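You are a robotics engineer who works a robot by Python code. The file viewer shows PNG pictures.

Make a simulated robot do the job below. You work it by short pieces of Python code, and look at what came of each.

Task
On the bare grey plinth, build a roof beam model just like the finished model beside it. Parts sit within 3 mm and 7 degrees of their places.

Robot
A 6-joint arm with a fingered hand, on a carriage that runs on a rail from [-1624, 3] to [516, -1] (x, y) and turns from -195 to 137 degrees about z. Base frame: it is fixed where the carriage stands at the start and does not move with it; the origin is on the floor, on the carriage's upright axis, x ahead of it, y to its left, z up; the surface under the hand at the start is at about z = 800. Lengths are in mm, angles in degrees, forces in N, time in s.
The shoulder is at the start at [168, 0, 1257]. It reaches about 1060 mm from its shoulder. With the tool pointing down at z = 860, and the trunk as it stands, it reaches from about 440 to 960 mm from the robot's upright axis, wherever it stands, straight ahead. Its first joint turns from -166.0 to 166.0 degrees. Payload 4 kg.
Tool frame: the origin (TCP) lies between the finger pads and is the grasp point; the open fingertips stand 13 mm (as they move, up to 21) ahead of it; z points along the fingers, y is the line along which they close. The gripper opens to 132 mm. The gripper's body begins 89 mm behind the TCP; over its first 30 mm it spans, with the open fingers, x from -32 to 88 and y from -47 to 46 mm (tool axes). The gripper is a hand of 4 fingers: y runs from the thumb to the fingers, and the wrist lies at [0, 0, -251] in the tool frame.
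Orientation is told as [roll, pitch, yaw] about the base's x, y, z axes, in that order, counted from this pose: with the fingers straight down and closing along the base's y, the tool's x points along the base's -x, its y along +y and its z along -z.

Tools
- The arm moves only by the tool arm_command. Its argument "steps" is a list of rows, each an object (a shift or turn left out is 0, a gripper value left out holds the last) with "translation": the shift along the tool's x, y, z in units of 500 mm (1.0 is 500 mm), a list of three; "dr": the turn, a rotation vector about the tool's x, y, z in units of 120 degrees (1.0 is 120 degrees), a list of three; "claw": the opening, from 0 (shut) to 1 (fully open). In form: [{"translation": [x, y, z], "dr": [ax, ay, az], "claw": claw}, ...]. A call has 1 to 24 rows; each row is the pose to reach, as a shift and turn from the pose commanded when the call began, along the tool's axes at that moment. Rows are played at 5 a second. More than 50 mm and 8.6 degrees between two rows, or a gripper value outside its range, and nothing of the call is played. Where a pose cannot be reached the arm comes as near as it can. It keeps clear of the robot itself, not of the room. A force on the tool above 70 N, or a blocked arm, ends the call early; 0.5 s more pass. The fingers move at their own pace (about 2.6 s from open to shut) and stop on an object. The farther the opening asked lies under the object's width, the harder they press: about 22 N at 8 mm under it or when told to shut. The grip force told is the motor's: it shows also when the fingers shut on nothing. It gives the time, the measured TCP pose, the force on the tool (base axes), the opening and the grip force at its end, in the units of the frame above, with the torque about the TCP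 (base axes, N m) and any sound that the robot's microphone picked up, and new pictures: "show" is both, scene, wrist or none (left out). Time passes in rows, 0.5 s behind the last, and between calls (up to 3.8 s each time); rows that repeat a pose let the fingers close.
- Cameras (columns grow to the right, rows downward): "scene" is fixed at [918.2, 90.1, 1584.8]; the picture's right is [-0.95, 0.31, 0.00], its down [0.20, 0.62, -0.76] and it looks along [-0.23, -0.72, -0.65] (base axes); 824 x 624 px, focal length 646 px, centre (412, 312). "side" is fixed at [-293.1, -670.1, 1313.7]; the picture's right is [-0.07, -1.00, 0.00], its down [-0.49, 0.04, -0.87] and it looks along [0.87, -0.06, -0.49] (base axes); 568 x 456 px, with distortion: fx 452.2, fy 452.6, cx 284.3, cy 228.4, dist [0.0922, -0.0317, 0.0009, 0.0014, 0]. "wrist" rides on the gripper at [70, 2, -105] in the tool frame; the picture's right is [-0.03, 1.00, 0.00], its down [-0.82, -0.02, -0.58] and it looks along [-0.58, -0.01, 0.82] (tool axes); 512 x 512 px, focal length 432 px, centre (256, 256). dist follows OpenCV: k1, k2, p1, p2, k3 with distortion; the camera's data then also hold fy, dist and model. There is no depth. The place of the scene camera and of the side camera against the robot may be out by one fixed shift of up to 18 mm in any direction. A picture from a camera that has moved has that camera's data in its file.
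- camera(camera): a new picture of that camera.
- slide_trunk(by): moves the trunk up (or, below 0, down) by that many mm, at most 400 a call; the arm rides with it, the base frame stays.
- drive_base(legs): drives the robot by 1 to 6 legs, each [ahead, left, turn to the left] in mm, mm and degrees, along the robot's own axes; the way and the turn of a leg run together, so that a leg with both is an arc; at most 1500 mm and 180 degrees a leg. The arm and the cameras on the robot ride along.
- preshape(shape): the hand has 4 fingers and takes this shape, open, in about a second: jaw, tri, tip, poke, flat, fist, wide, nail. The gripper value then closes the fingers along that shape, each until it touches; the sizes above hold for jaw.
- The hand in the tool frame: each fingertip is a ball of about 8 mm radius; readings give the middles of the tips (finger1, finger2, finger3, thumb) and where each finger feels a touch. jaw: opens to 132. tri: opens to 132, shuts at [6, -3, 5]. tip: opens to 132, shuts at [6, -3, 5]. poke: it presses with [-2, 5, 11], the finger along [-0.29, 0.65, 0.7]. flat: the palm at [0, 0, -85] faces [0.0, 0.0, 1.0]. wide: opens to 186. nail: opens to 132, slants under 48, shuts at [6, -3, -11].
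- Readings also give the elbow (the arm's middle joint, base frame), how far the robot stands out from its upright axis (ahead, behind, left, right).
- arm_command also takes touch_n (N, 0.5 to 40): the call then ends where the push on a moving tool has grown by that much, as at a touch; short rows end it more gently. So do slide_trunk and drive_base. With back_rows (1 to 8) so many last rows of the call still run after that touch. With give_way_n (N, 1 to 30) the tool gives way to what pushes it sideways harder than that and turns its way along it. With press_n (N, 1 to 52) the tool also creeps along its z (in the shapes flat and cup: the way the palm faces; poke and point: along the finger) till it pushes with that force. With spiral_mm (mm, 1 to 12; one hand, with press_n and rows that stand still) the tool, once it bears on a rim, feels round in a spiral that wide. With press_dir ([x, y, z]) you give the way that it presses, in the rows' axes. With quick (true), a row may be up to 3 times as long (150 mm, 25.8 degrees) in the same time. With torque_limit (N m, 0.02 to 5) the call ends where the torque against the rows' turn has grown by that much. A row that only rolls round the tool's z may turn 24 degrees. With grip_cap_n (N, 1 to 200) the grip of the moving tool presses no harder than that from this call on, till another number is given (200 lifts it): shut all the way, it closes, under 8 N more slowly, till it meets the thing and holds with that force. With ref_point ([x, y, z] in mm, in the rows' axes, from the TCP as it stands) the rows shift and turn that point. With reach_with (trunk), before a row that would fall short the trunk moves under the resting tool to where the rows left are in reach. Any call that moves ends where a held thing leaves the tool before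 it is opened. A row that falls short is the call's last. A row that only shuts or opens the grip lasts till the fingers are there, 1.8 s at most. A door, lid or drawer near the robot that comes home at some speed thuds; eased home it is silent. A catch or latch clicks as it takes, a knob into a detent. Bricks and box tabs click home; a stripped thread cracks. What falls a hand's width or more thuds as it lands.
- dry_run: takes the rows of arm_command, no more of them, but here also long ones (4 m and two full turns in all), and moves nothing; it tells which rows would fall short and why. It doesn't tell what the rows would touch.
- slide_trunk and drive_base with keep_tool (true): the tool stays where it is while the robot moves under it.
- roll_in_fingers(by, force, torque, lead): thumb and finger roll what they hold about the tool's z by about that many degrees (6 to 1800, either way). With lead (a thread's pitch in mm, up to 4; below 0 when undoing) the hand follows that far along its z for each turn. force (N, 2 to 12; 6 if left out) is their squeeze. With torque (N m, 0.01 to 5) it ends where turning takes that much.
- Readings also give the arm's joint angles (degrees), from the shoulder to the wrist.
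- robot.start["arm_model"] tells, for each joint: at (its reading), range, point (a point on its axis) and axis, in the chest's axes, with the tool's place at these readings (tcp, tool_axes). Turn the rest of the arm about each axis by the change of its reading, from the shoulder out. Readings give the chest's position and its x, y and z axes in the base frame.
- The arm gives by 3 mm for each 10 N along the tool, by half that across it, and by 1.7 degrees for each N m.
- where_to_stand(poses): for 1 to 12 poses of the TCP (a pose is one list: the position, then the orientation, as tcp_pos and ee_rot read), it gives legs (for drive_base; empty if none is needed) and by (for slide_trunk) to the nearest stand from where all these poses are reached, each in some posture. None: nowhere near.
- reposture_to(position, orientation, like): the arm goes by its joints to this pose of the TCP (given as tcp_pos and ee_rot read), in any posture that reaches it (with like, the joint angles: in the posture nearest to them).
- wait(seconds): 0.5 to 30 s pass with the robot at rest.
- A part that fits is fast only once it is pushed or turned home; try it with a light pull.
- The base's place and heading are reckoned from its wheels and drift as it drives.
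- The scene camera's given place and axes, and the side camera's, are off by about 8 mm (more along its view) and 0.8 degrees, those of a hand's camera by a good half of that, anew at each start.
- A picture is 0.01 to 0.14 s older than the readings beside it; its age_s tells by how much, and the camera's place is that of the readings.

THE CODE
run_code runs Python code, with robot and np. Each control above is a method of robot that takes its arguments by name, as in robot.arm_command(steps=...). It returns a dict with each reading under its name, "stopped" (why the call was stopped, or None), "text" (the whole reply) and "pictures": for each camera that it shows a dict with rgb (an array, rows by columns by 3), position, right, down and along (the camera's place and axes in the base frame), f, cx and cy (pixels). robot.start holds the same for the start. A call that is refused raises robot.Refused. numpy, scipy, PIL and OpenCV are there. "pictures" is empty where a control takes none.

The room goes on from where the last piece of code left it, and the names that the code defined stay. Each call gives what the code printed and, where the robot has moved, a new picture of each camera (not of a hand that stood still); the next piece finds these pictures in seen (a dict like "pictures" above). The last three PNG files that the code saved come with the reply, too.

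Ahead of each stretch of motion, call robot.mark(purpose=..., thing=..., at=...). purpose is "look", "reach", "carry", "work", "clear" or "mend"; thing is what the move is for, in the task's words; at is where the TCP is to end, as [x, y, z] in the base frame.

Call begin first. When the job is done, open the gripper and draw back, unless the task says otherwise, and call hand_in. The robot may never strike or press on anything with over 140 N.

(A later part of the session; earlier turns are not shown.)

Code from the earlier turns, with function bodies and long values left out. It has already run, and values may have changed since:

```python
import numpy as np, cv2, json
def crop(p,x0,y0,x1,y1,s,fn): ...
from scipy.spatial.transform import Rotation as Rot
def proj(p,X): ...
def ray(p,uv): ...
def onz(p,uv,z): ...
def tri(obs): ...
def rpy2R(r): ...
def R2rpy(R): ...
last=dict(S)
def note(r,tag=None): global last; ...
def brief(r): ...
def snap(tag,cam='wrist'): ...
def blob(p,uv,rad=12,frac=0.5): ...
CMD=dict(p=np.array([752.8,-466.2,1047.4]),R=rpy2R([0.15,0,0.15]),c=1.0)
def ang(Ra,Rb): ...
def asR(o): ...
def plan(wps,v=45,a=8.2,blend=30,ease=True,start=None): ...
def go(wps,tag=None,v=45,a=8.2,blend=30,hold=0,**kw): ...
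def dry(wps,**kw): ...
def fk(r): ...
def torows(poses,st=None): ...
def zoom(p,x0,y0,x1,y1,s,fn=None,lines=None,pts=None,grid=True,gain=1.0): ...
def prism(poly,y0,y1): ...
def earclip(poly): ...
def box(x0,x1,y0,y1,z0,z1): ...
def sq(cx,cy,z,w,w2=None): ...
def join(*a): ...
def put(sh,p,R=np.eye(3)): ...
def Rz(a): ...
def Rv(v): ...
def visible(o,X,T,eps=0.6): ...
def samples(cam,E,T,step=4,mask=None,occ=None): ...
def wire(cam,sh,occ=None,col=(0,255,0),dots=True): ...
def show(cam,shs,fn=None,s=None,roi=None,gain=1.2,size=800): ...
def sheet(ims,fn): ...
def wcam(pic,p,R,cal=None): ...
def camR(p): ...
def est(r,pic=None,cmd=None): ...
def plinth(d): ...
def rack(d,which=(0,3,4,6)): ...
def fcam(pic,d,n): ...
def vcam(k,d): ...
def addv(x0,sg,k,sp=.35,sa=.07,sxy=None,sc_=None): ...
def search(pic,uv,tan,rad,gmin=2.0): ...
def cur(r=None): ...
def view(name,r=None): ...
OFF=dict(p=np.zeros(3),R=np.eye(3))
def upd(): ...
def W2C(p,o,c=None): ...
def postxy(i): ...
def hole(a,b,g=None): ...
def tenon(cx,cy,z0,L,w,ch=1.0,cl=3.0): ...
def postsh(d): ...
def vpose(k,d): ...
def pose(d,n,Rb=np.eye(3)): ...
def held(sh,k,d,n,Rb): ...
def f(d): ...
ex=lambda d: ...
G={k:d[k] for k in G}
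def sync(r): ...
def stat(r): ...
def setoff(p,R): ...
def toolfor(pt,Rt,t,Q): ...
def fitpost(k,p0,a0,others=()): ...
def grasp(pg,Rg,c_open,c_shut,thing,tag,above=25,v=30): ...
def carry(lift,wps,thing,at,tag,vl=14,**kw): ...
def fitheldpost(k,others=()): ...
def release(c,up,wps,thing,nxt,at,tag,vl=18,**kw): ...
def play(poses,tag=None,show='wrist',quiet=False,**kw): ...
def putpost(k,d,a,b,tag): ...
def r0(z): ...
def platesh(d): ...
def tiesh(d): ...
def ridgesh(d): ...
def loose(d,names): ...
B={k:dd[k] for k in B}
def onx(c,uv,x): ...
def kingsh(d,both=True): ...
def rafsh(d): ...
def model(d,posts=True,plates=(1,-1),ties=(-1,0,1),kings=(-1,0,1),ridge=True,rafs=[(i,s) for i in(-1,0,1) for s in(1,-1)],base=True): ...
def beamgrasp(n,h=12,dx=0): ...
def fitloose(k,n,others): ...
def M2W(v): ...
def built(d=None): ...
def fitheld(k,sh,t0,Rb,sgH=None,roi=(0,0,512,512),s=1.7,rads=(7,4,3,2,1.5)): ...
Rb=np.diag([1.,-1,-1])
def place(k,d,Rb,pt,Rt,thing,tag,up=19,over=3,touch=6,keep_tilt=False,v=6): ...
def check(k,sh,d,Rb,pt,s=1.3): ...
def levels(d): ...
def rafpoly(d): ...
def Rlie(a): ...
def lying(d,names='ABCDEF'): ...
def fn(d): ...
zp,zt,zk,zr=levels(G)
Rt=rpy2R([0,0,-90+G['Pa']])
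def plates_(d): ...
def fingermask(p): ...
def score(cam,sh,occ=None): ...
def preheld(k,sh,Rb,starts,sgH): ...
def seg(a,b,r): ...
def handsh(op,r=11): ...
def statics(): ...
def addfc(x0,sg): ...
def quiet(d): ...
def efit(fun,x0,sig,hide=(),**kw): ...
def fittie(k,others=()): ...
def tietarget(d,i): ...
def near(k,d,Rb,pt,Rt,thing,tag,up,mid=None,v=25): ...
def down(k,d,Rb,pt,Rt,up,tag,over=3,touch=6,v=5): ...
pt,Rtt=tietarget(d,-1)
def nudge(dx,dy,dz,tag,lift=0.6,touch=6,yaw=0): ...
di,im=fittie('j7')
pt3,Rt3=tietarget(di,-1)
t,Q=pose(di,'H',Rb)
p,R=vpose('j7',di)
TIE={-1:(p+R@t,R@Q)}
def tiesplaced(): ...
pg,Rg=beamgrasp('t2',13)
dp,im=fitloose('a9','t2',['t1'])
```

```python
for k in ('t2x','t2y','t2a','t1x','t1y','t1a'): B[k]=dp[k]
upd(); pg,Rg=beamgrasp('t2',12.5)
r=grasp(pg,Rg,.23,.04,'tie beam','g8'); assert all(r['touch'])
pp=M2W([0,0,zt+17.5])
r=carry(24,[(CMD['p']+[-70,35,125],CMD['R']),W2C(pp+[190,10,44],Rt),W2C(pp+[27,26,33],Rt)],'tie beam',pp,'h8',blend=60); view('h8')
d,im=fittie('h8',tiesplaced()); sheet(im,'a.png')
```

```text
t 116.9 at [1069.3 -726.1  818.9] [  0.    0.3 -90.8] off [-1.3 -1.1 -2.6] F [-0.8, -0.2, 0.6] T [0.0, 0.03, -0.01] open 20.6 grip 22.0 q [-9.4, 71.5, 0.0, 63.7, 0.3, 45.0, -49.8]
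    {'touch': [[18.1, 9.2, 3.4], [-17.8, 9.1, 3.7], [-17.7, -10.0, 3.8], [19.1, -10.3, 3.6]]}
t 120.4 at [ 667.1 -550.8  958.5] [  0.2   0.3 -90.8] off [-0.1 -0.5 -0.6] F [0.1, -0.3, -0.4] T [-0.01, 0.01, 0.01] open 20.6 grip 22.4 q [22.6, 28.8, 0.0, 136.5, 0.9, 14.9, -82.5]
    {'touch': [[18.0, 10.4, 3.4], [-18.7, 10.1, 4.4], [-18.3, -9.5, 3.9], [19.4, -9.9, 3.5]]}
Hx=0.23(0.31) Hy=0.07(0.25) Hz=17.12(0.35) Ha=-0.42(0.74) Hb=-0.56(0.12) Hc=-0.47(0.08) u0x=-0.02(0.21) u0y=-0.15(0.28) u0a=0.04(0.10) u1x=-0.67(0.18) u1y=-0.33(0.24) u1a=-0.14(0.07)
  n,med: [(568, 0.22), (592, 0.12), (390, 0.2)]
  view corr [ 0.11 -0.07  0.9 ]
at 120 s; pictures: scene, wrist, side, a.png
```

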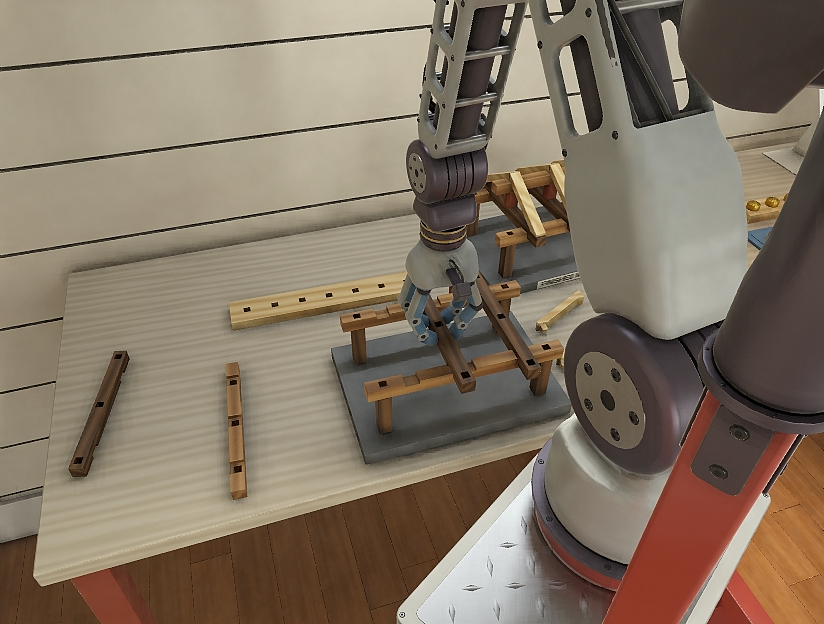

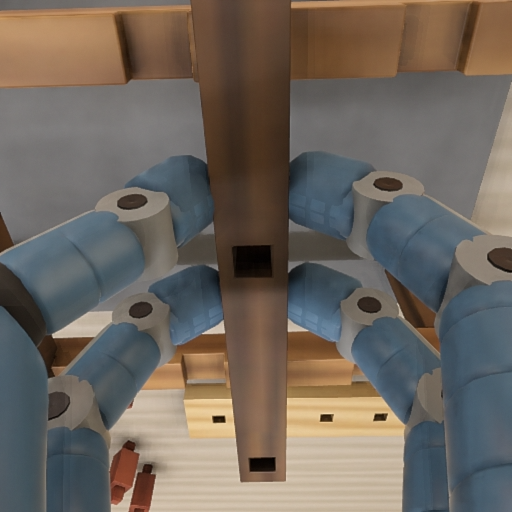

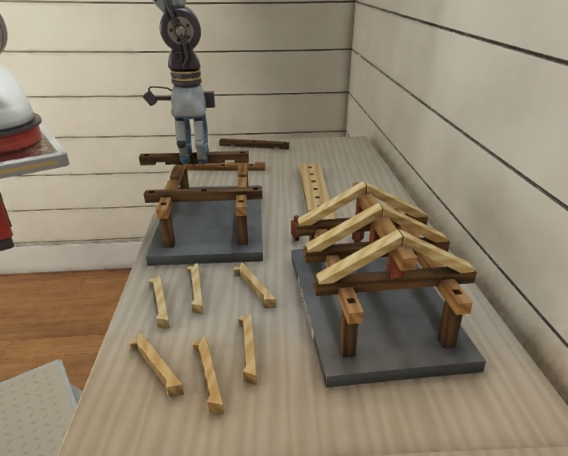

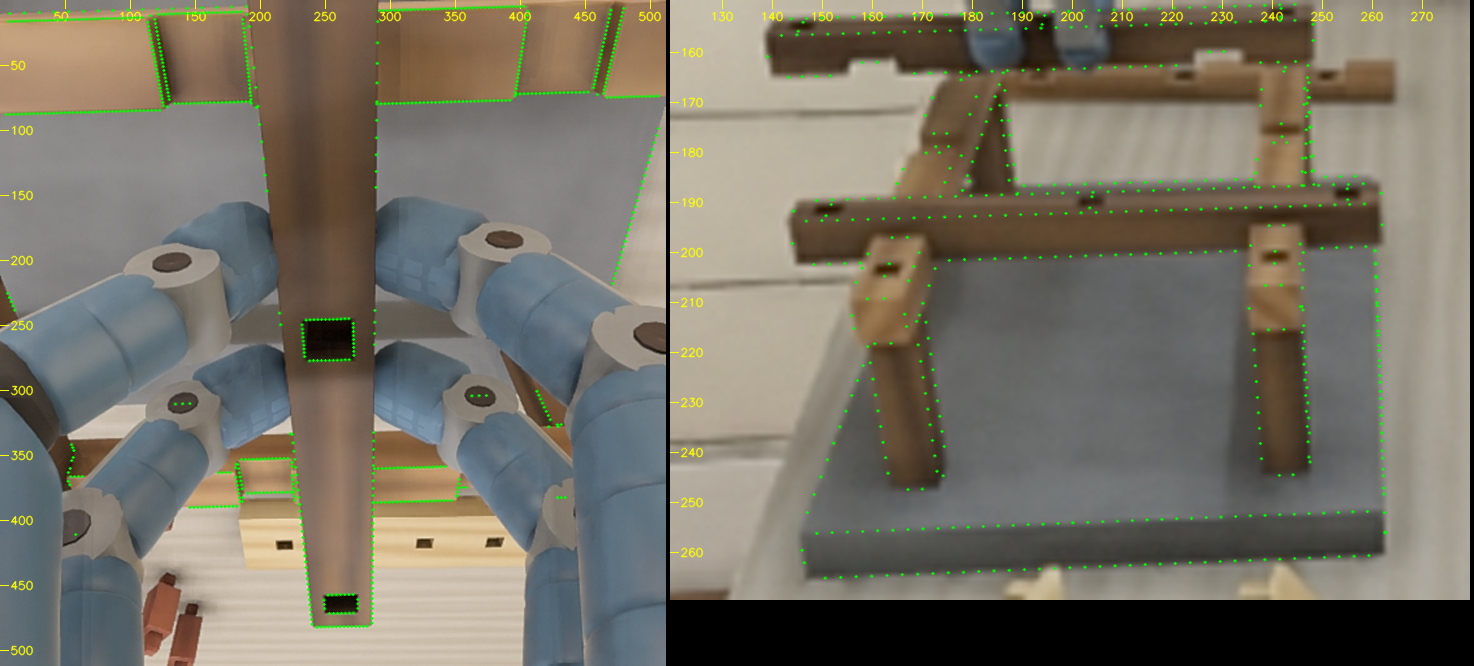

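```python
def down(k,d,Rb,pt,Rt,up,tag,over=3,touch=6,v=5,gain=1.0,ref=None):
    p,R=vpose(k,d); setoff(p,R); t,Q=pose(d,'H',Rb); e=Rot.from_matrix(Rt@(R@Q).T).as_rotvec()
    RT=(Rot.from_rotvec([0,0,e[2]]).as_matrix() if abs(e[2])>np.radians(.12) else np.eye(3))@R; pT=pt-RT@t
    print('correct by',pT[:2]-p[:2],np.degrees(e)); pT[:2]=p[:2]+gain*(pT[:2]-p[:2])
    ps=[W2C(pT+[0,0,up],RT,CMD['c'])]; ps+=plan([W2C(pT+[0,0,-over],RT)],v=v,ease=False,start=dict(p=ps[0][0],R=ps[0][1],c=CMD['c']))
    r=play(ps,tag,touch_n=touch); e=cur()[0]-pT; print('end err',e); return e
def tiecheck(k,i,ptref):
    view(k); di,im=fittie(k,tiesplaced()); di['Ha']=0
    pt3,Rt3=tietarget(di,i); t,Q=pose(di,'H',Rb); p,R=vpose(k,di); e=p+R@t-(pt3+ptref)/2
    print('tie - target',e,np.degrees(Rot.from_matrix(R@Q@Rt3.T).as_rotvec())); return di,e,(p+R@t,R@Q),im
d['Ha']=0; pt,Rtt=tietarget(d,0)
near('h8',d,Rb,pt,Rtt,'tie beam','n8',16,mid=6)
dn,e,_,im=tiecheck('n8',0,pt); pt2,Rt2=tietarget(dn,0)
e=down('n8',dn,Rb,(pt+pt2)/2,Rtt,15,'i8')
di,e,TP,im=tiecheck('i8',0,pt)
```

```text
t 121.6 at [ 638.4 -577.5  937.2] [  0.1   0.3 -90.8] off [-0.7 -0.4 -0.7] F [0.6, 0.6, -0.4] T [-0.04, -0.03, -0.01] open 20.6 grip 21.7 q [27.2, 33.4, 0.0, 132.5, 0.6, 14.3, -86.8]
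    {'touch': [[18.1, 10.3, 4.6], [-18.0, 9.7, 4.0], [-18.7, -9.9, 3.9], [18.7, -9.9, 4.2]]}
off target [-0.72  0.11 -1.04]
Hx=0.34(0.31) Hy=0.13(0.25) Hz=16.97(0.35) Ha=-0.52(0.74) Hb=-0.51(0.12) Hc=-0.45(0.07) u0x=0.10(0.49) u0y=-0.08(0.31) u0a=0.02(0.11) u1x=-0.36(0.43) u1y=-0.25(0.31) u1a=-0.05(0.11)
  n,med: [(257, 0.2), (593, 0.12), (375, 0.19)]
  view corr [-0.25  0.33  0.32]
tie - target [-1.01  0.42 15.43] [-0.25 -0.05  0.27]
correct by [ 1.01 -0.42] [ 0.25  0.06 -0.19]
STOPPED: touch in row 5 of 5
t 123.1 at [ 640.6 -578.6  927.4] [  0.1   0.2 -91.4] off [ 0.5 -1.1 -0.4] F [-0.1, 0.5, 1.6] T [0.03, -0.01, 0.0] open 20.9 grip 22.0 q [27.0, 34.9, 0.0, 132.2, 0.6, 13.1, -86.0]
    {'touch': [[18.1, 10.8, 4.3], [-18.5, 9.7, 3.1], [-17.7, -10.2, 3.8], [19.0, -10.3, 3.7]], 'stopped in row 5': "the force on the tool changed by as much as was asked; the commanded pose now lies on the row's line, as far along as the tool got"}
end err [ 1.44 -1.01  5.27]
Hx=0.48(0.30) Hy=0.00(0.25) Hz=16.64(0.34) Ha=-0.83(0.74) Hb=-0.38(0.12) Hc=-0.32(0.07) u0x=0.10(0.50) u0y=-0.13(0.31) u0a=0.01(0.11) u1x=-0.39(0.46) u1y=-0.28(0.30) u1a=-0.05(0.11)
  n,med: [(253, 0.17), (588, 0.12), (376, 0.18)]
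  view corr [-0.73  0.32  0.56]
tie - target [ 0.6  -0.54  6.17] [-0.15 -0.02 -0.44]
at 123 s; pictures: scene, wrist, side
```

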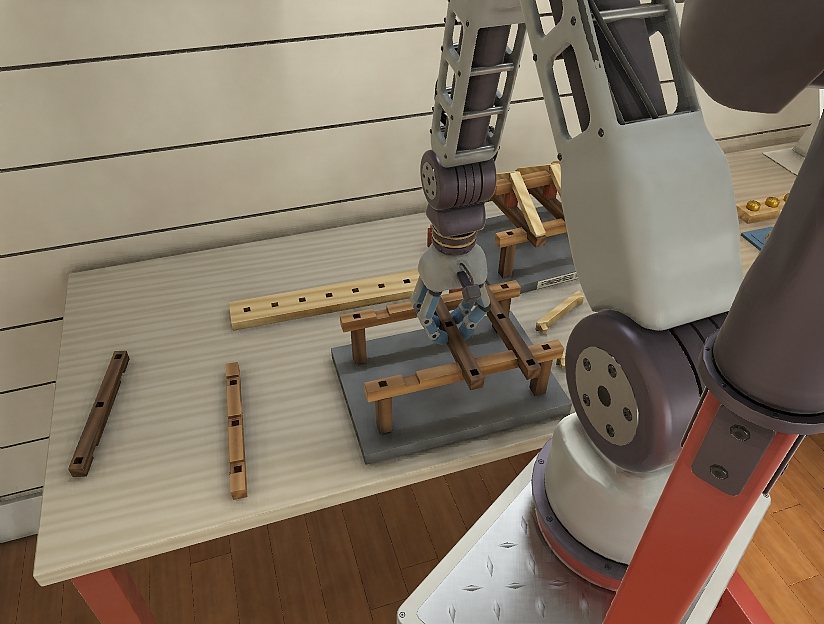

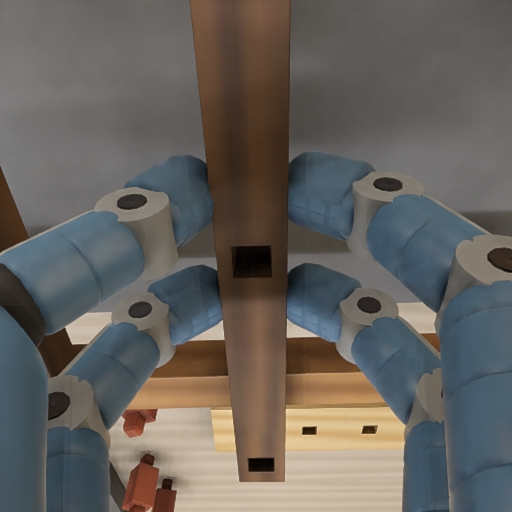

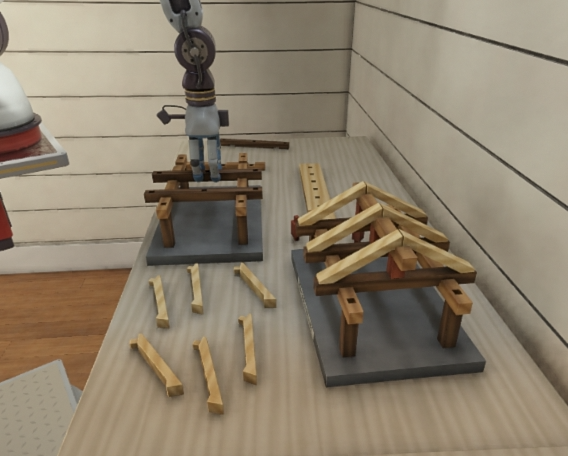

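```python
robot.mark(purpose='carry',thing='tie beam',at=(cur()[0]+[-.5,.35,-6]).round(1).tolist())
s=nudge(-.5,.35,9.5,'j8',yaw=.3,lift=.8)
di,e,TP,im=tiecheck('j8',0,pt)
```

```text
STOPPED: touch in row 3 of 4
t 124.3 at [ 639.3 -578.3  927.2] [  0.    0.2 -90.8] off [-0.8 -0.7 -0.6] F [-0.3, -0.4, 1.0] T [-0.03, 0.03, -0.02] open 20.9 grip 21.6 q [27.1, 34.9, 0.0, 132.3, 0.5, 12.9, -86.6]
    {'touch': [[18.2, 10.1, 4.0], [-18.5, 10.0, 2.7], [-18.3, -10.2, 3.9], [19.5, -9.7, 4.0]], 'stopped in row 3': "the force on the tool changed by as much as was asked; the commanded pose now lies on the row's line, as far along as the tool got"}
sank 0.16213051610122875
Hx=0.33(0.30) Hy=-0.01(0.25) Hz=16.77(0.35) Ha=-0.78(0.75) Hb=-0.80(0.12) Hc=-0.32(0.07) u0x=0.10(0.50) u0y=-0.10(0.32) u0a=0.02(0.11) u1x=-0.42(0.46) u1y=-0.29(0.30) u1a=-0.04(0.11)
  n,med: [(247, 0.18), (594, 0.12), (371, 0.19)]
  view corr [-0.17  0.21  0.32]
tie - target [-0.16 -0.47  5.63] [-0.65  0.    0.11]
at 124 s; pictures: scene, wrist, side
```

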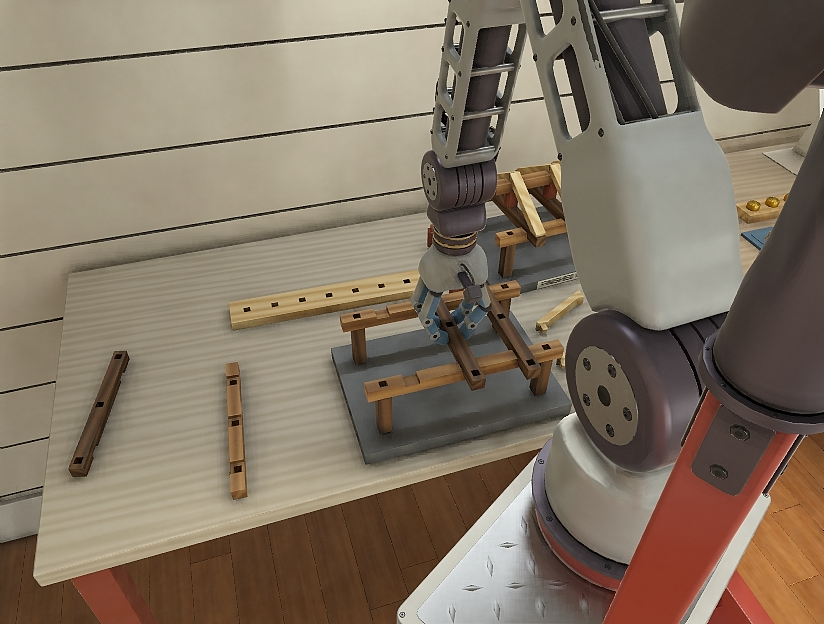

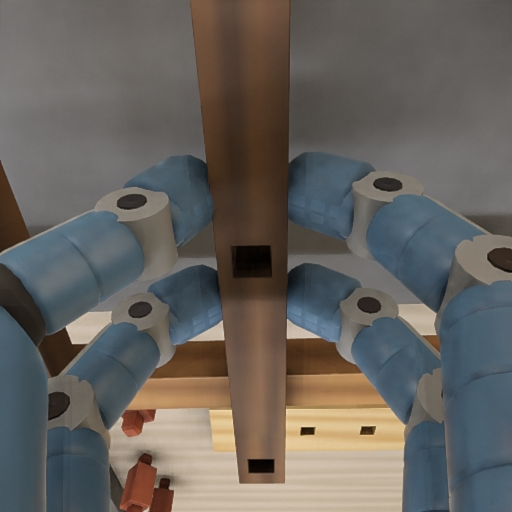

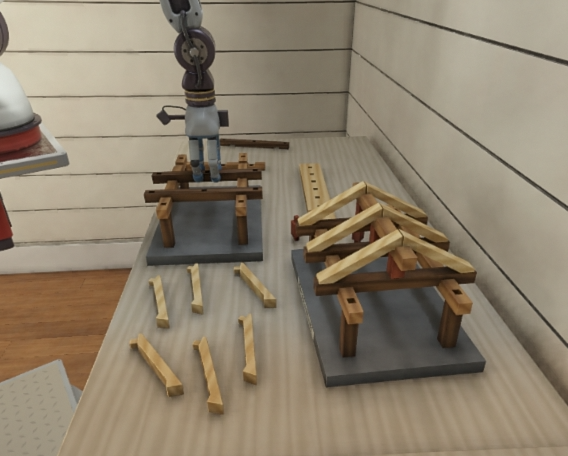

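```python
s=nudge(0,.5,9,'k8',lift=.6)
di,e,TP,im=tiecheck('k8',0,pt)
```

```text
STOPPED: touch in row 4 of 4
t 125.6 at [ 639.6 -577.1  924. ] [  0.    0.2 -90.8] off [-0.6 -0.1 -0.4] F [0.9, -0.2, -1.3] T [-0.01, 0.02, 0.0] open 20.6 grip 21.9 q [27.0, 35.3, 0.0, 132.4, 0.5, 12.4, -86.5]
    {'touch': [[17.6, 10.4, 3.9], [-17.4, 9.4, 3.8], [-18.3, -10.0, 4.1], [18.6, -9.6, 3.7]], 'stopped in row 4': "the force on the tool changed by as much as was asked; the commanded pose now lies on the row's line, as far along as the tool got"}
sank 3.209517636415171
Hx=0.20(0.31) Hy=0.09(0.25) Hz=17.04(0.35) Ha=-0.52(0.74) Hb=-0.71(0.12) Hc=-0.43(0.07) u0x=0.19(0.49) u0y=-0.08(0.31) u0a=0.03(0.11) u1x=-0.47(0.45) u1y=-0.07(0.30) u1a=-0.03(0.11)
  n,med: [(255, 0.17), (587, 0.12), (374, 0.19)]
  view corr [-0.08  0.02  0.31]
tie - target [0.24 0.34 2.14] [-0.56 -0.01  0.14]
at 126 s; pictures: scene, wrist, side
```

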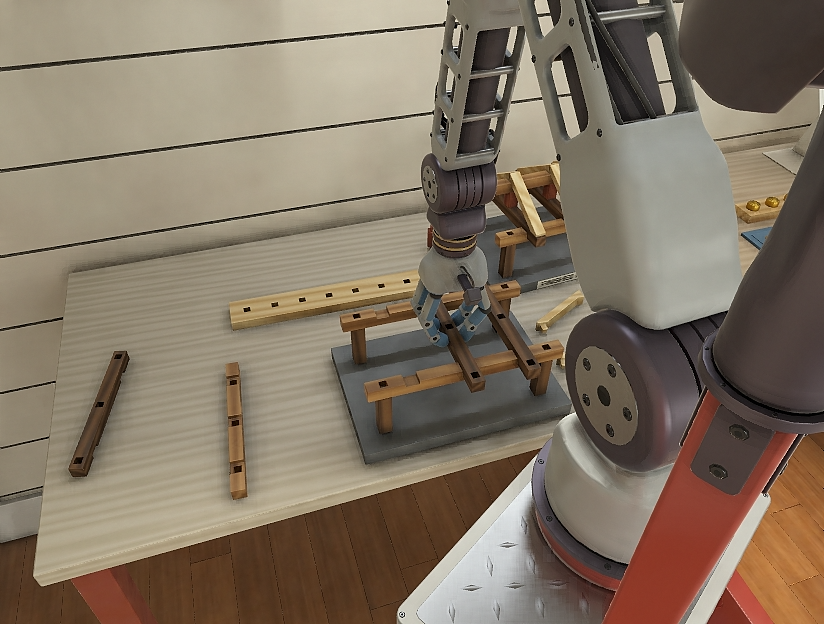

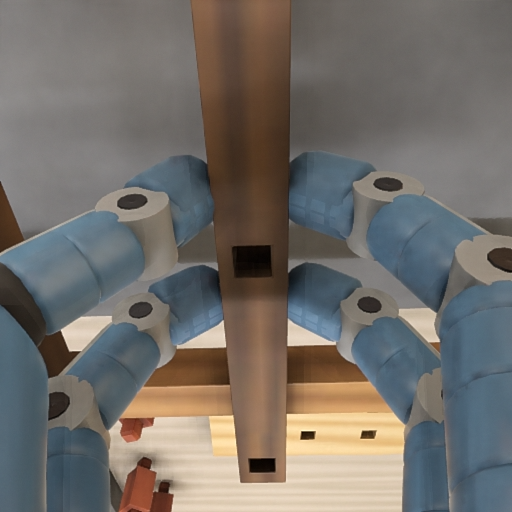

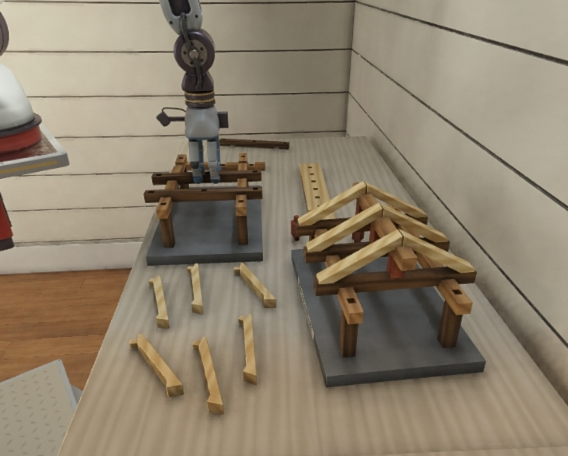

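```python
robot.mark(purpose='work',thing='tie beam',at=(cur()[0]+[0,0,-2.2]).round(1).tolist())
r=play([(CMD['p']+[0,0,-z],CMD['R'],CMD['c']) for z in(1.5,3,4.5)],'l8',touch_n=10)
di,e,TP,im=tiecheck('l8',0,pt); sheet(im[1:],'a.png')
```

```text
t 126.4 at [ 640.1 -577.1  921.8] [  0.    0.2 -90.8] off [-0.1 -0.1  1.9] F [-0.6, -0.8, 5.1] T [0.04, 0.02, 0.0] open 20.6 grip 22.4 q [27.0, 35.7, 0.0, 132.3, 0.5, 12.2, -86.5]
    {'touch': [[18.2, 10.2, 3.3], [-18.3, 9.9, 4.3], [-19.0, -10.9, 4.5], [18.4, -10.3, 3.8]]}
Hx=0.24(0.32) Hy=-0.00(0.25) Hz=16.94(0.36) Ha=0.06(0.74) Hb=-0.35(0.12) Hc=-0.47(0.07) u0x=-0.20(0.23) u0y=-0.20(0.31) u0a=0.05(0.11) u1x=-0.47(0.45) u1y=-0.07(0.30) u1a=-0.04(0.11)
  n,med: [(269, 0.21), (586, 0.13), (373, 0.2)]
  view corr [-0.54  0.12  0.45]
tie - target [0.28 0.46 0.17] [-0.14 -0.01  0.37]
at 126 s; pictures: scene, wrist, side, a.png
```

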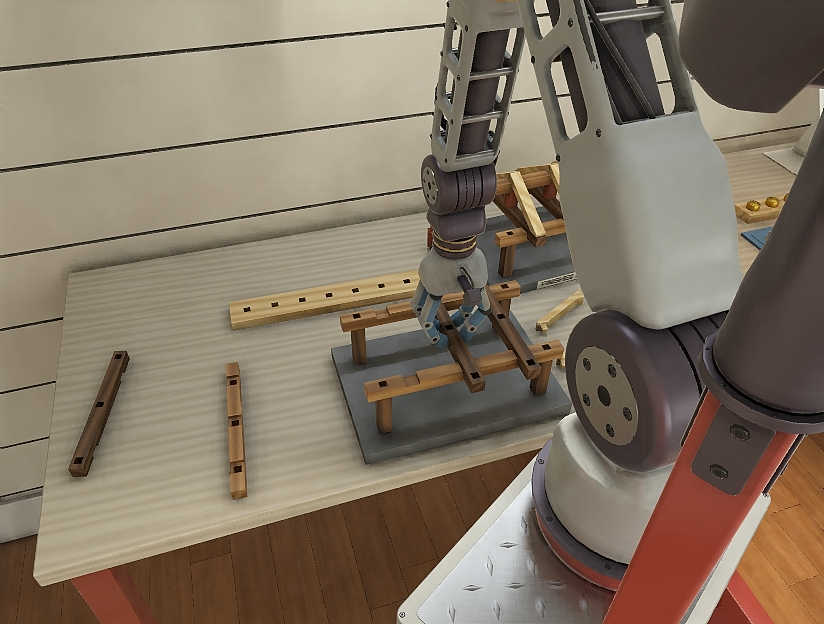

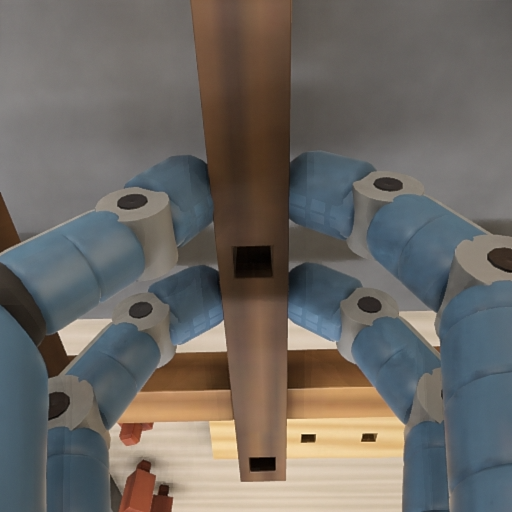

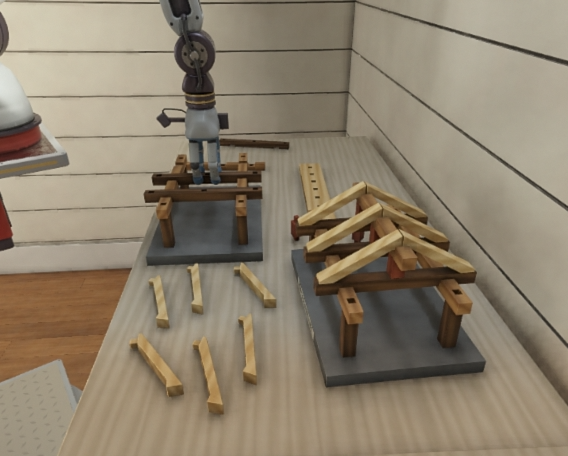

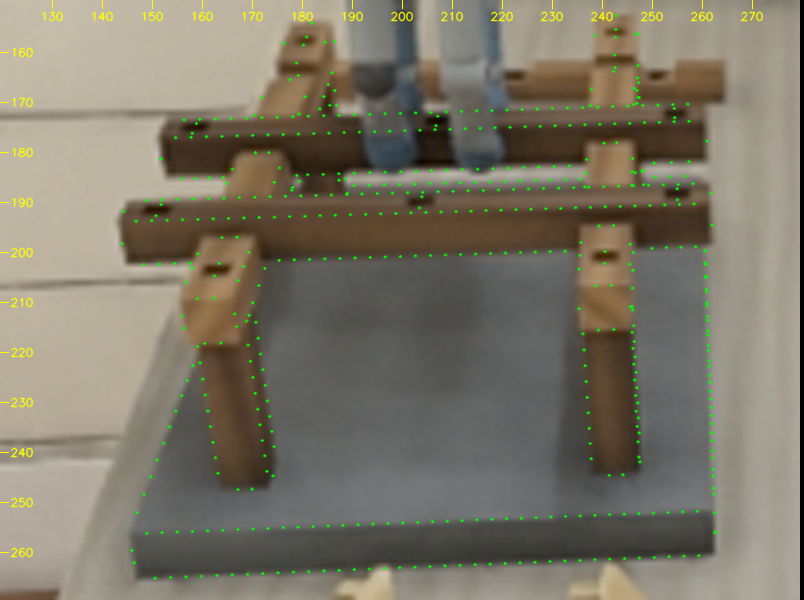

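```python
TIE[0]=TP; OFF['p'][2]=-.5
pg,Rg=beamgrasp('t1',12.5)
r=release(.25,26,[(CMD['p']+[20,0,40],CMD['R']),W2C([900,-630,950],[0,0,-97],.24),W2C(pg+[-10,3,85],Rg,.24),W2C(pg+[0,0,52],Rg,.24)],'tie beam','tie beam',pg,'a10'); view('a10')
dp,im=fitloose('a10','t1',[]); sheet([im[::2,::2]],'a.png')
```

```text
t 131.9 at [1168.6 -681.7  867.2] [   0.1    0.2 -103.9] off [ 0.7  1.8 -3.3] F [0.3, 0.3, 0.5] T [-0.05, 0.04, -0.01] open 29.8 grip 0.1 q [-17.5, 72.0, 0.0, 53.6, 0.2, 54.4, -28.5]
TZ=799.78(0.31) t1x=1167.81(0.13) t1y=-684.03(0.23) t1a=75.86(0.13)
  n,med: [(164, 0.27)]
at 132 s; pictures: scene, wrist, side, a.png
```

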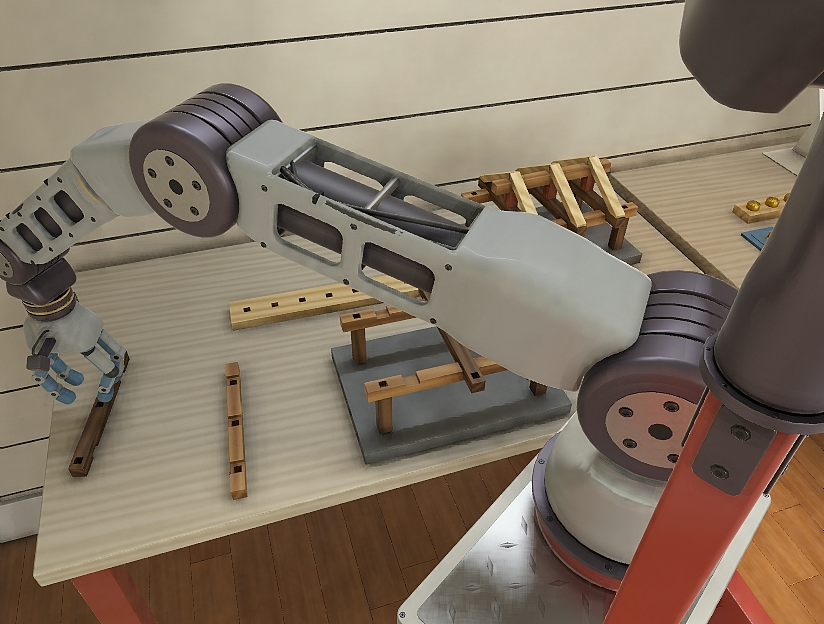

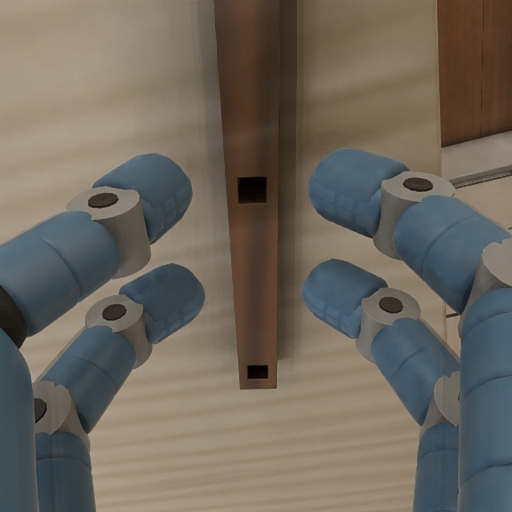

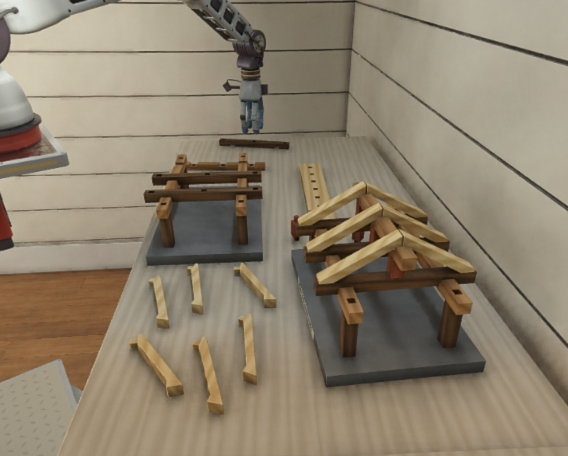

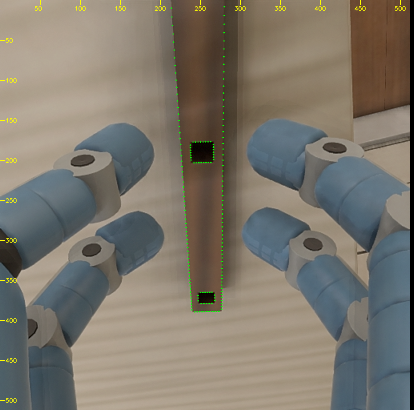

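```python
for k in ('t1x','t1y','t1a'): B[k]=dp[k]
upd(); pg,Rg=beamgrasp('t1',12.5)
r=grasp(pg,Rg,.23,.04,'tie beam','g9'); assert all(r['touch'])
pp=M2W([85,0,zt+17.5])
r=carry(24,[(CMD['p']+[-90,25,125],CMD['R']),W2C(pp+[150,10,44],Rt),W2C(pp+[27,28,33],Rt)],'tie beam',pp,'h9',blend=60); view('h9')
d,im=fittie('h9',tiesplaced()); sheet(im[:1],'a.png')
```

```text
t 134.1 at [1166.9 -685.2  818. ] [  -0.1   -0.  -104.3] off [-0.2  0.6 -3.3] F [0.3, 0.1, -1.2] T [0.0, -0.01, 0.02] open 14.9 grip 22.0 q [-17.3, 77.2, 0.0, 50.2, -0.1, 52.5, -28.1]
    {'touch': [[18.8, 11.9, 4.6], [-18.2, 9.6, 5.2], [-18.8, -10.6, 4.0], [19.1, -8.4, 4.6]]}
t 137.5 at [ 749.8 -550.9  958.2] [ -0.1  -0.2 -90.9] off [-1.1  1.  -0.8] F [0.3, 0.3, 0.6] T [0.0, 0.02, -0.02] open 14.9 grip 21.8 q [10.3, 30.1, 0.0, 133.5, -0.5, 16.2, -68.7]
    {'touch': [[18.3, 10.8, 4.5], [-17.6, 10.3, 4.2], [-18.9, -10.5, 3.2], [19.8, -8.2, 4.6]]}
Hx=1.62(0.32) Hy=0.25(0.24) Hz=16.83(0.37) Ha=0.20(0.73) Hb=-0.22(0.13) Hc=1.62(0.07) u0x=0.33(0.23) u0y=-0.02(0.28) u0a=0.03(0.10) u1x=-0.60(0.17) u1y=-0.03(0.24) u1a=-0.07(0.07)
  n,med: [(500, 0.21), (657, 0.1), (452, 0.2)]
  view corr [ 0.31  0.05 -0.09]
at 138 s; pictures: scene, wrist, side, a.png
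```

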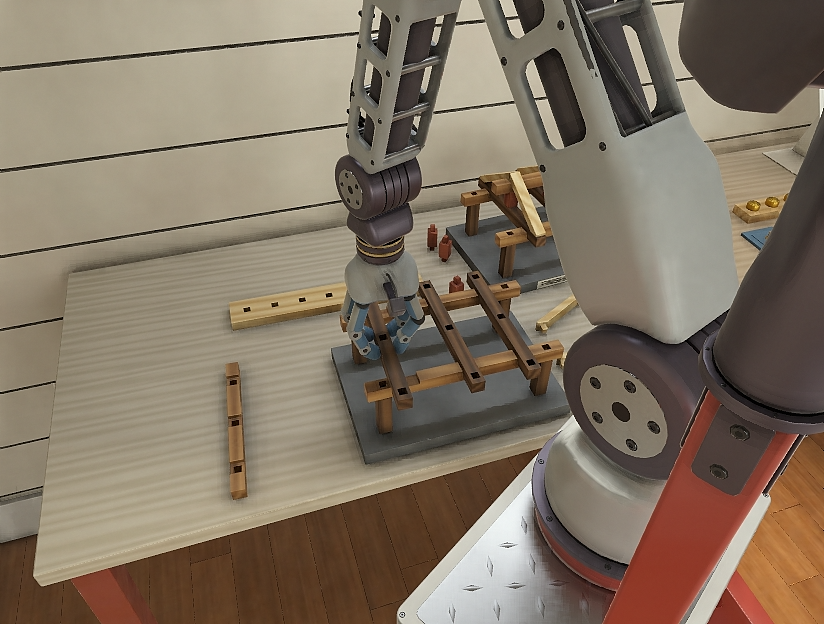

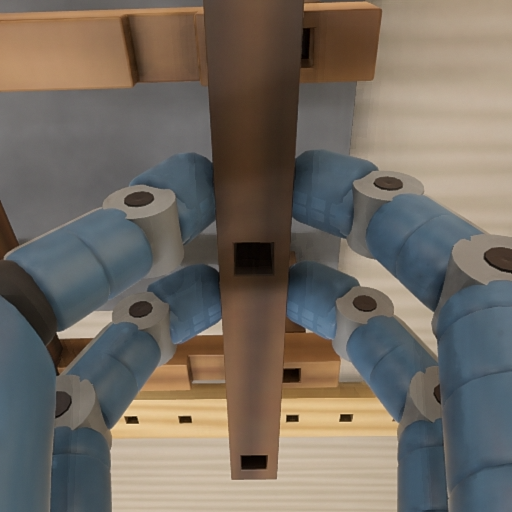

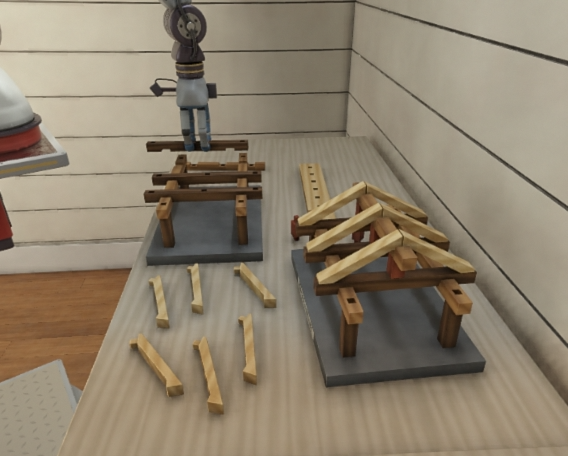

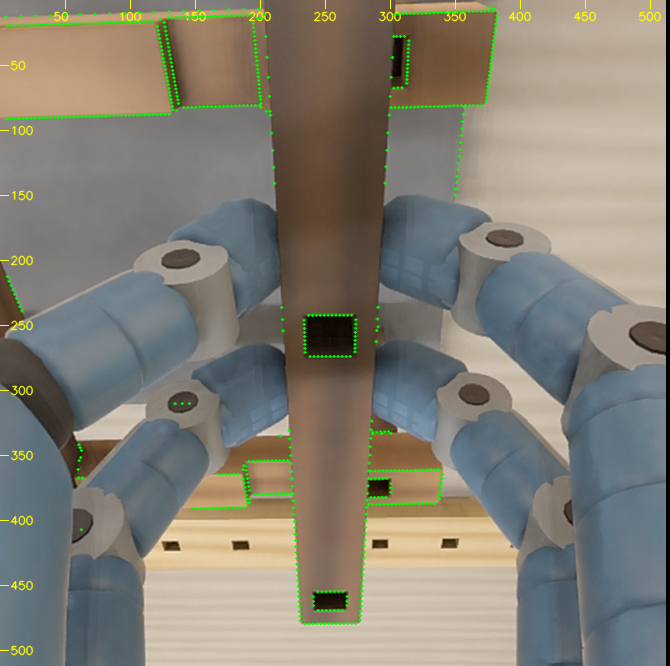

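```python
d['Ha']=0; pt,Rtt=tietarget(d,1)
near('h9',d,Rb,pt,Rtt,'tie beam','n9',16,mid=6)
dn,e,_,im=tiecheck('n9',1,pt); pt2,Rt2=tietarget(dn,1)
def down(k,d,Rb,pt,Rt,up,tag,over=3,touch=6,v=5,gain=.65,dead=.3):
    p,R=vpose(k,d); setoff(p,R); t,Q=pose(d,'H',Rb); e=Rot.from_matrix(Rt@(R@Q).T).as_rotvec()
    RT=(Rot.from_rotvec([0,0,e[2]*gain]).as_matrix() if abs(e[2])>np.radians(.25) else np.eye(3))@R; pT=pt-RT@t
    c=pT[:2]-p[:2]; print('correct by',c,np.degrees(e)); pG=pT.copy(); pG[:2]=p[:2]+np.where(np.abs(c)>dead,np.sign(c)*np.maximum(np.abs(c)*gain,np.abs(c)-.5),0)
    ps=[W2C(pG+[0,0,up],RT,CMD['c'])]; ps+=plan([W2C(pG+[0,0,-over],RT)],v=v,ease=False,start=dict(p=ps[0][0],R=ps[0][1],c=CMD['c']))
    r=play(ps,tag,touch_n=touch); e=cur()[0]-pT; print('end err',e); return e
e=down('n9',dn,Rb,(pt+pt2)/2,Rtt,15,'i9',touch=8)
di,e,TP,im=tiecheck('i9',1,pt)
```

```text
t 138.8 at [ 724.3 -581.4  938.9] [  0.    0.4 -88.8] off [-0.7 -0.5  0. ] F [0.6, 0.1, -0.6] T [-0.01, -0.01, -0.03] open 14.9 grip 22.1 q [15.3, 34.2, 0.0, 129.5, 0.5, 16.7, -76.7]
    {'touch': [[19.3, 10.6, 5.7], [-18.7, 9.8, 4.6], [-18.4, -9.6, 4.6], [19.0, -9.8, 4.0]]}
off target [ 0.11 -1.57  0.91]
Hx=1.56(0.33) Hy=0.23(0.25) Hz=16.74(0.38) Ha=0.25(0.74) Hb=-0.16(0.13) Hc=1.62(0.07) u0x=0.19(0.26) u0y=-0.19(0.30) u0a=-0.00(0.10) u1x=-0.37(0.46) u1y=-0.13(0.30) u1a=-0.03(0.11)
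  n,med: [(293, 0.17), (658, 0.11), (441, 0.21)]
  view corr [0.   0.22 0.34]
tie - target [ 0.08 -1.27 17.34] [ 0.29 -0.    0.12]
correct by [-0.08  1.27] [-0.29  0.    0.02]
STOPPED: touch in row 5 of 5
t 140.2 at [ 725.2 -580.8  928. ] [ -0.    0.4 -88.9] off [ 0.1 -0.7  0.4] F [-0.3, -0.2, 2.2] T [-0.01, 0.01, 0.0] open 14.8 grip 22.3 q [15.2, 35.7, 0.0, 129.5, 0.5, 15.1, -76.5]
    {'touch': [[18.9, 11.0, 4.4], [-17.9, 9.6, 5.2], [-19.2, -10.2, 3.6], [18.2, -8.5, 4.5]], 'stopped in row 5': "the force on the tool changed by as much as was asked; the commanded pose now lies on the row's line, as far along as the tool got"}
end err [ 0.94 -0.84  6.07]
Hx=1.11(0.33) Hy=0.01(0.25) Hz=16.94(0.38) Ha=0.12(0.76) Hb=-0.54(0.13) Hc=1.33(0.07) u0x=0.50(0.29) u0y=-0.32(0.31) u0a=-0.08(0.10) u1x=-0.45(0.45) u1y=-0.16(0.30) u1a=-0.03(0.11)
  n,med: [(294, 0.2), (651, 0.13), (435, 0.23)]
  view corr [-0.42  0.48  0.21]
tie - target [ 0.25 -0.76  6.08] [-0.13  0.03  0.18]
at 140 s; pictures: scene, wrist, side
```

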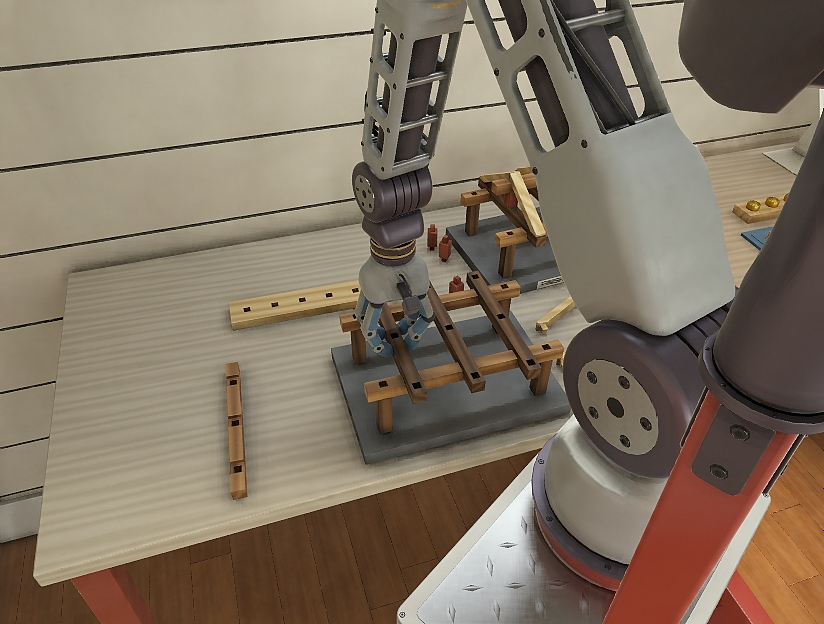

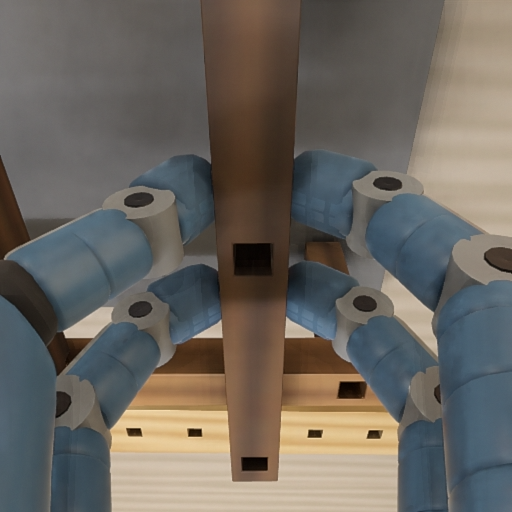

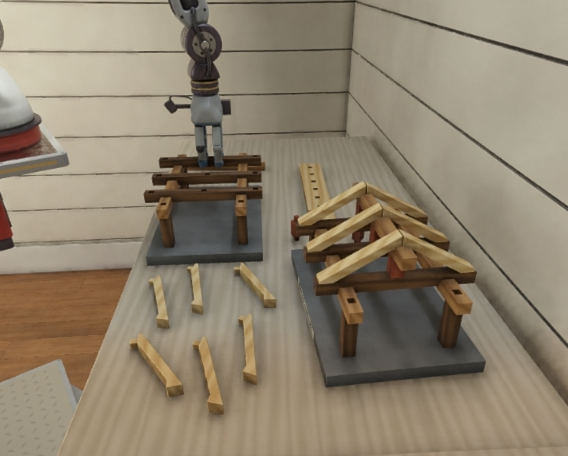

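```python
robot.mark(purpose='work',thing='tie beam',at=(cur()[0]+[0,.7,-6]).round(1).tolist())
s=nudge(-.1,.7,9,'j9',lift=.8,touch=9)
di,e,TP,im=tiecheck('j9',1,pt)
```

```text
STOPPED: touch in row 4 of 4
t 141.5 at [ 725.2 -580.8  927.9] [ -0.    0.4 -88.9] off [ 0.3 -1.3  0.4] F [0.9, 0.3, 1.8] T [0.01, 0.01, -0.04] open 14.8 grip 22.0 q [15.2, 35.7, 0.0, 129.5, 0.5, 15.1, -76.5]
    {'touch': [[19.2, 11.4, 4.8], [-17.8, 10.4, 5.3], [-19.3, -8.9, 3.9], [17.6, -8.5, 4.2]], 'stopped in row 4': "the force on the tool changed by as much as was asked; the commanded pose now lies on the row's line, as far along as the tool got"}
sank 0.06343654187014636
Hx=1.08(0.32) Hy=0.04(0.25) Hz=16.95(0.38) Ha=-0.00(0.74) Hb=-0.56(0.13) Hc=1.29(0.07) u0x=0.54(0.28) u0y=-0.24(0.25) u0a=-0.07(0.10) u1x=-0.45(0.45) u1y=-0.09(0.29) u1a=-0.03(0.11)
  n,med: [(300, 0.21), (650, 0.14), (437, 0.22)]
  view corr [-0.44  0.54  0.29]
tie - target [ 0.28 -0.74  6.08] [-0.15  0.03  0.2 ]
at 141 s; pictures: scene, wrist, side
```

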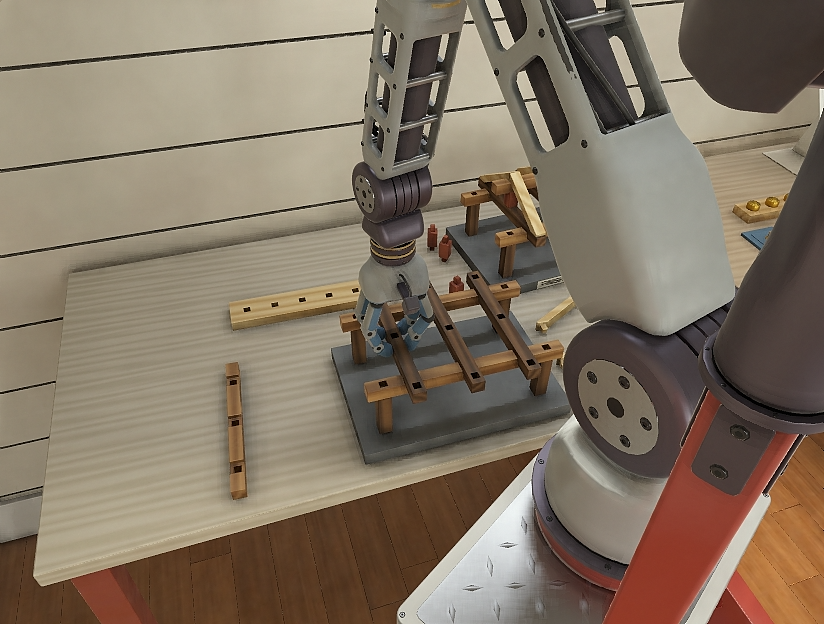

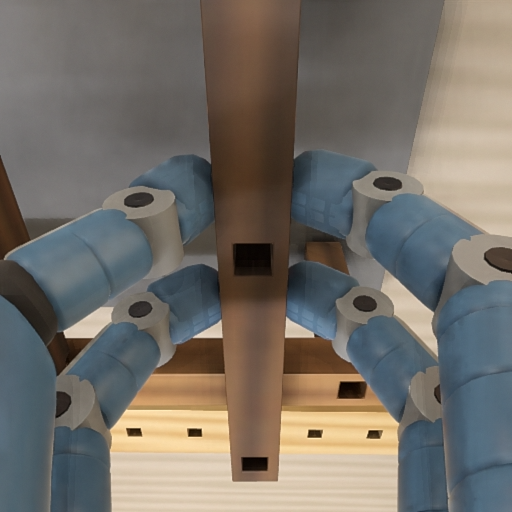

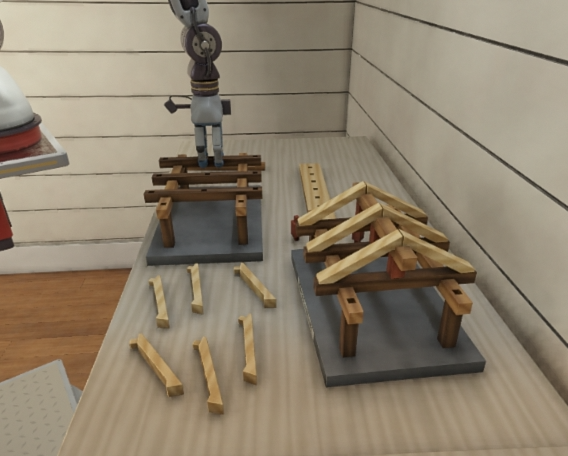

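```python
def nudge(dx,dy,dz,tag,lift=2.2,touch=8,yaw=0):
    p0=CMD['p']+[dx,dy,0]; R=Rz(yaw)@CMD['R']; z0=cur()[0][2]
    ps=[(p0+[0,0,lift],R,CMD['c'])]*2; ps+=plan([(p0+[0,0,-dz],R)],v=3.5,ease=False,start=dict(p=ps[0][0],R=R,c=CMD['c']))
    r=play(ps,tag,touch_n=touch); print('sank',z0-cur()[0][2]); return z0-cur()[0][2]
s=nudge(0,0,9,'k9',touch=9)
di,e,TP,im=tiecheck('k9',1,pt)
```

```text
STOPPED: touch in row 5 of 6
t 143.1 at [ 725.3 -579.7  927.6] [  0.    0.3 -88.9] off [ 0.3 -0.3  0.4] F [-0.1, -0.9, 1.9] T [0.01, -0.02, 0.0] open 14.9 grip 22.2 q [15.1, 35.7, 0.0, 129.6, 0.7, 14.9, -76.7]
    {'touch': [[19.5, 11.1, 3.9], [-18.3, 9.9, 4.8], [-19.3, -10.4, 4.5], [18.1, -8.6, 5.4]], 'stopped in row 5': "the force on the tool changed by as much as was asked; the commanded pose now lies on the row's line, as far along as the tool got"}
sank 0.31347662110636065
Hx=1.08(0.32) Hy=0.15(0.26) Hz=16.97(0.38) Ha=-0.82(0.76) Hb=-0.53(0.13) Hc=1.18(0.07) u0x=0.58(0.29) u0y=-0.34(0.24) u0a=-0.07(0.10) u1x=-0.44(0.45) u1y=-0.06(0.29) u1a=-0.02(0.11)
  n,med: [(302, 0.16), (650, 0.13), (439, 0.22)]
  view corr [-0.16  0.41  0.43]
tie - target [0.74 0.17 5.89] [-0.19 -0.04  0.29]
at 143 s; pictures: scene, wrist, side
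```

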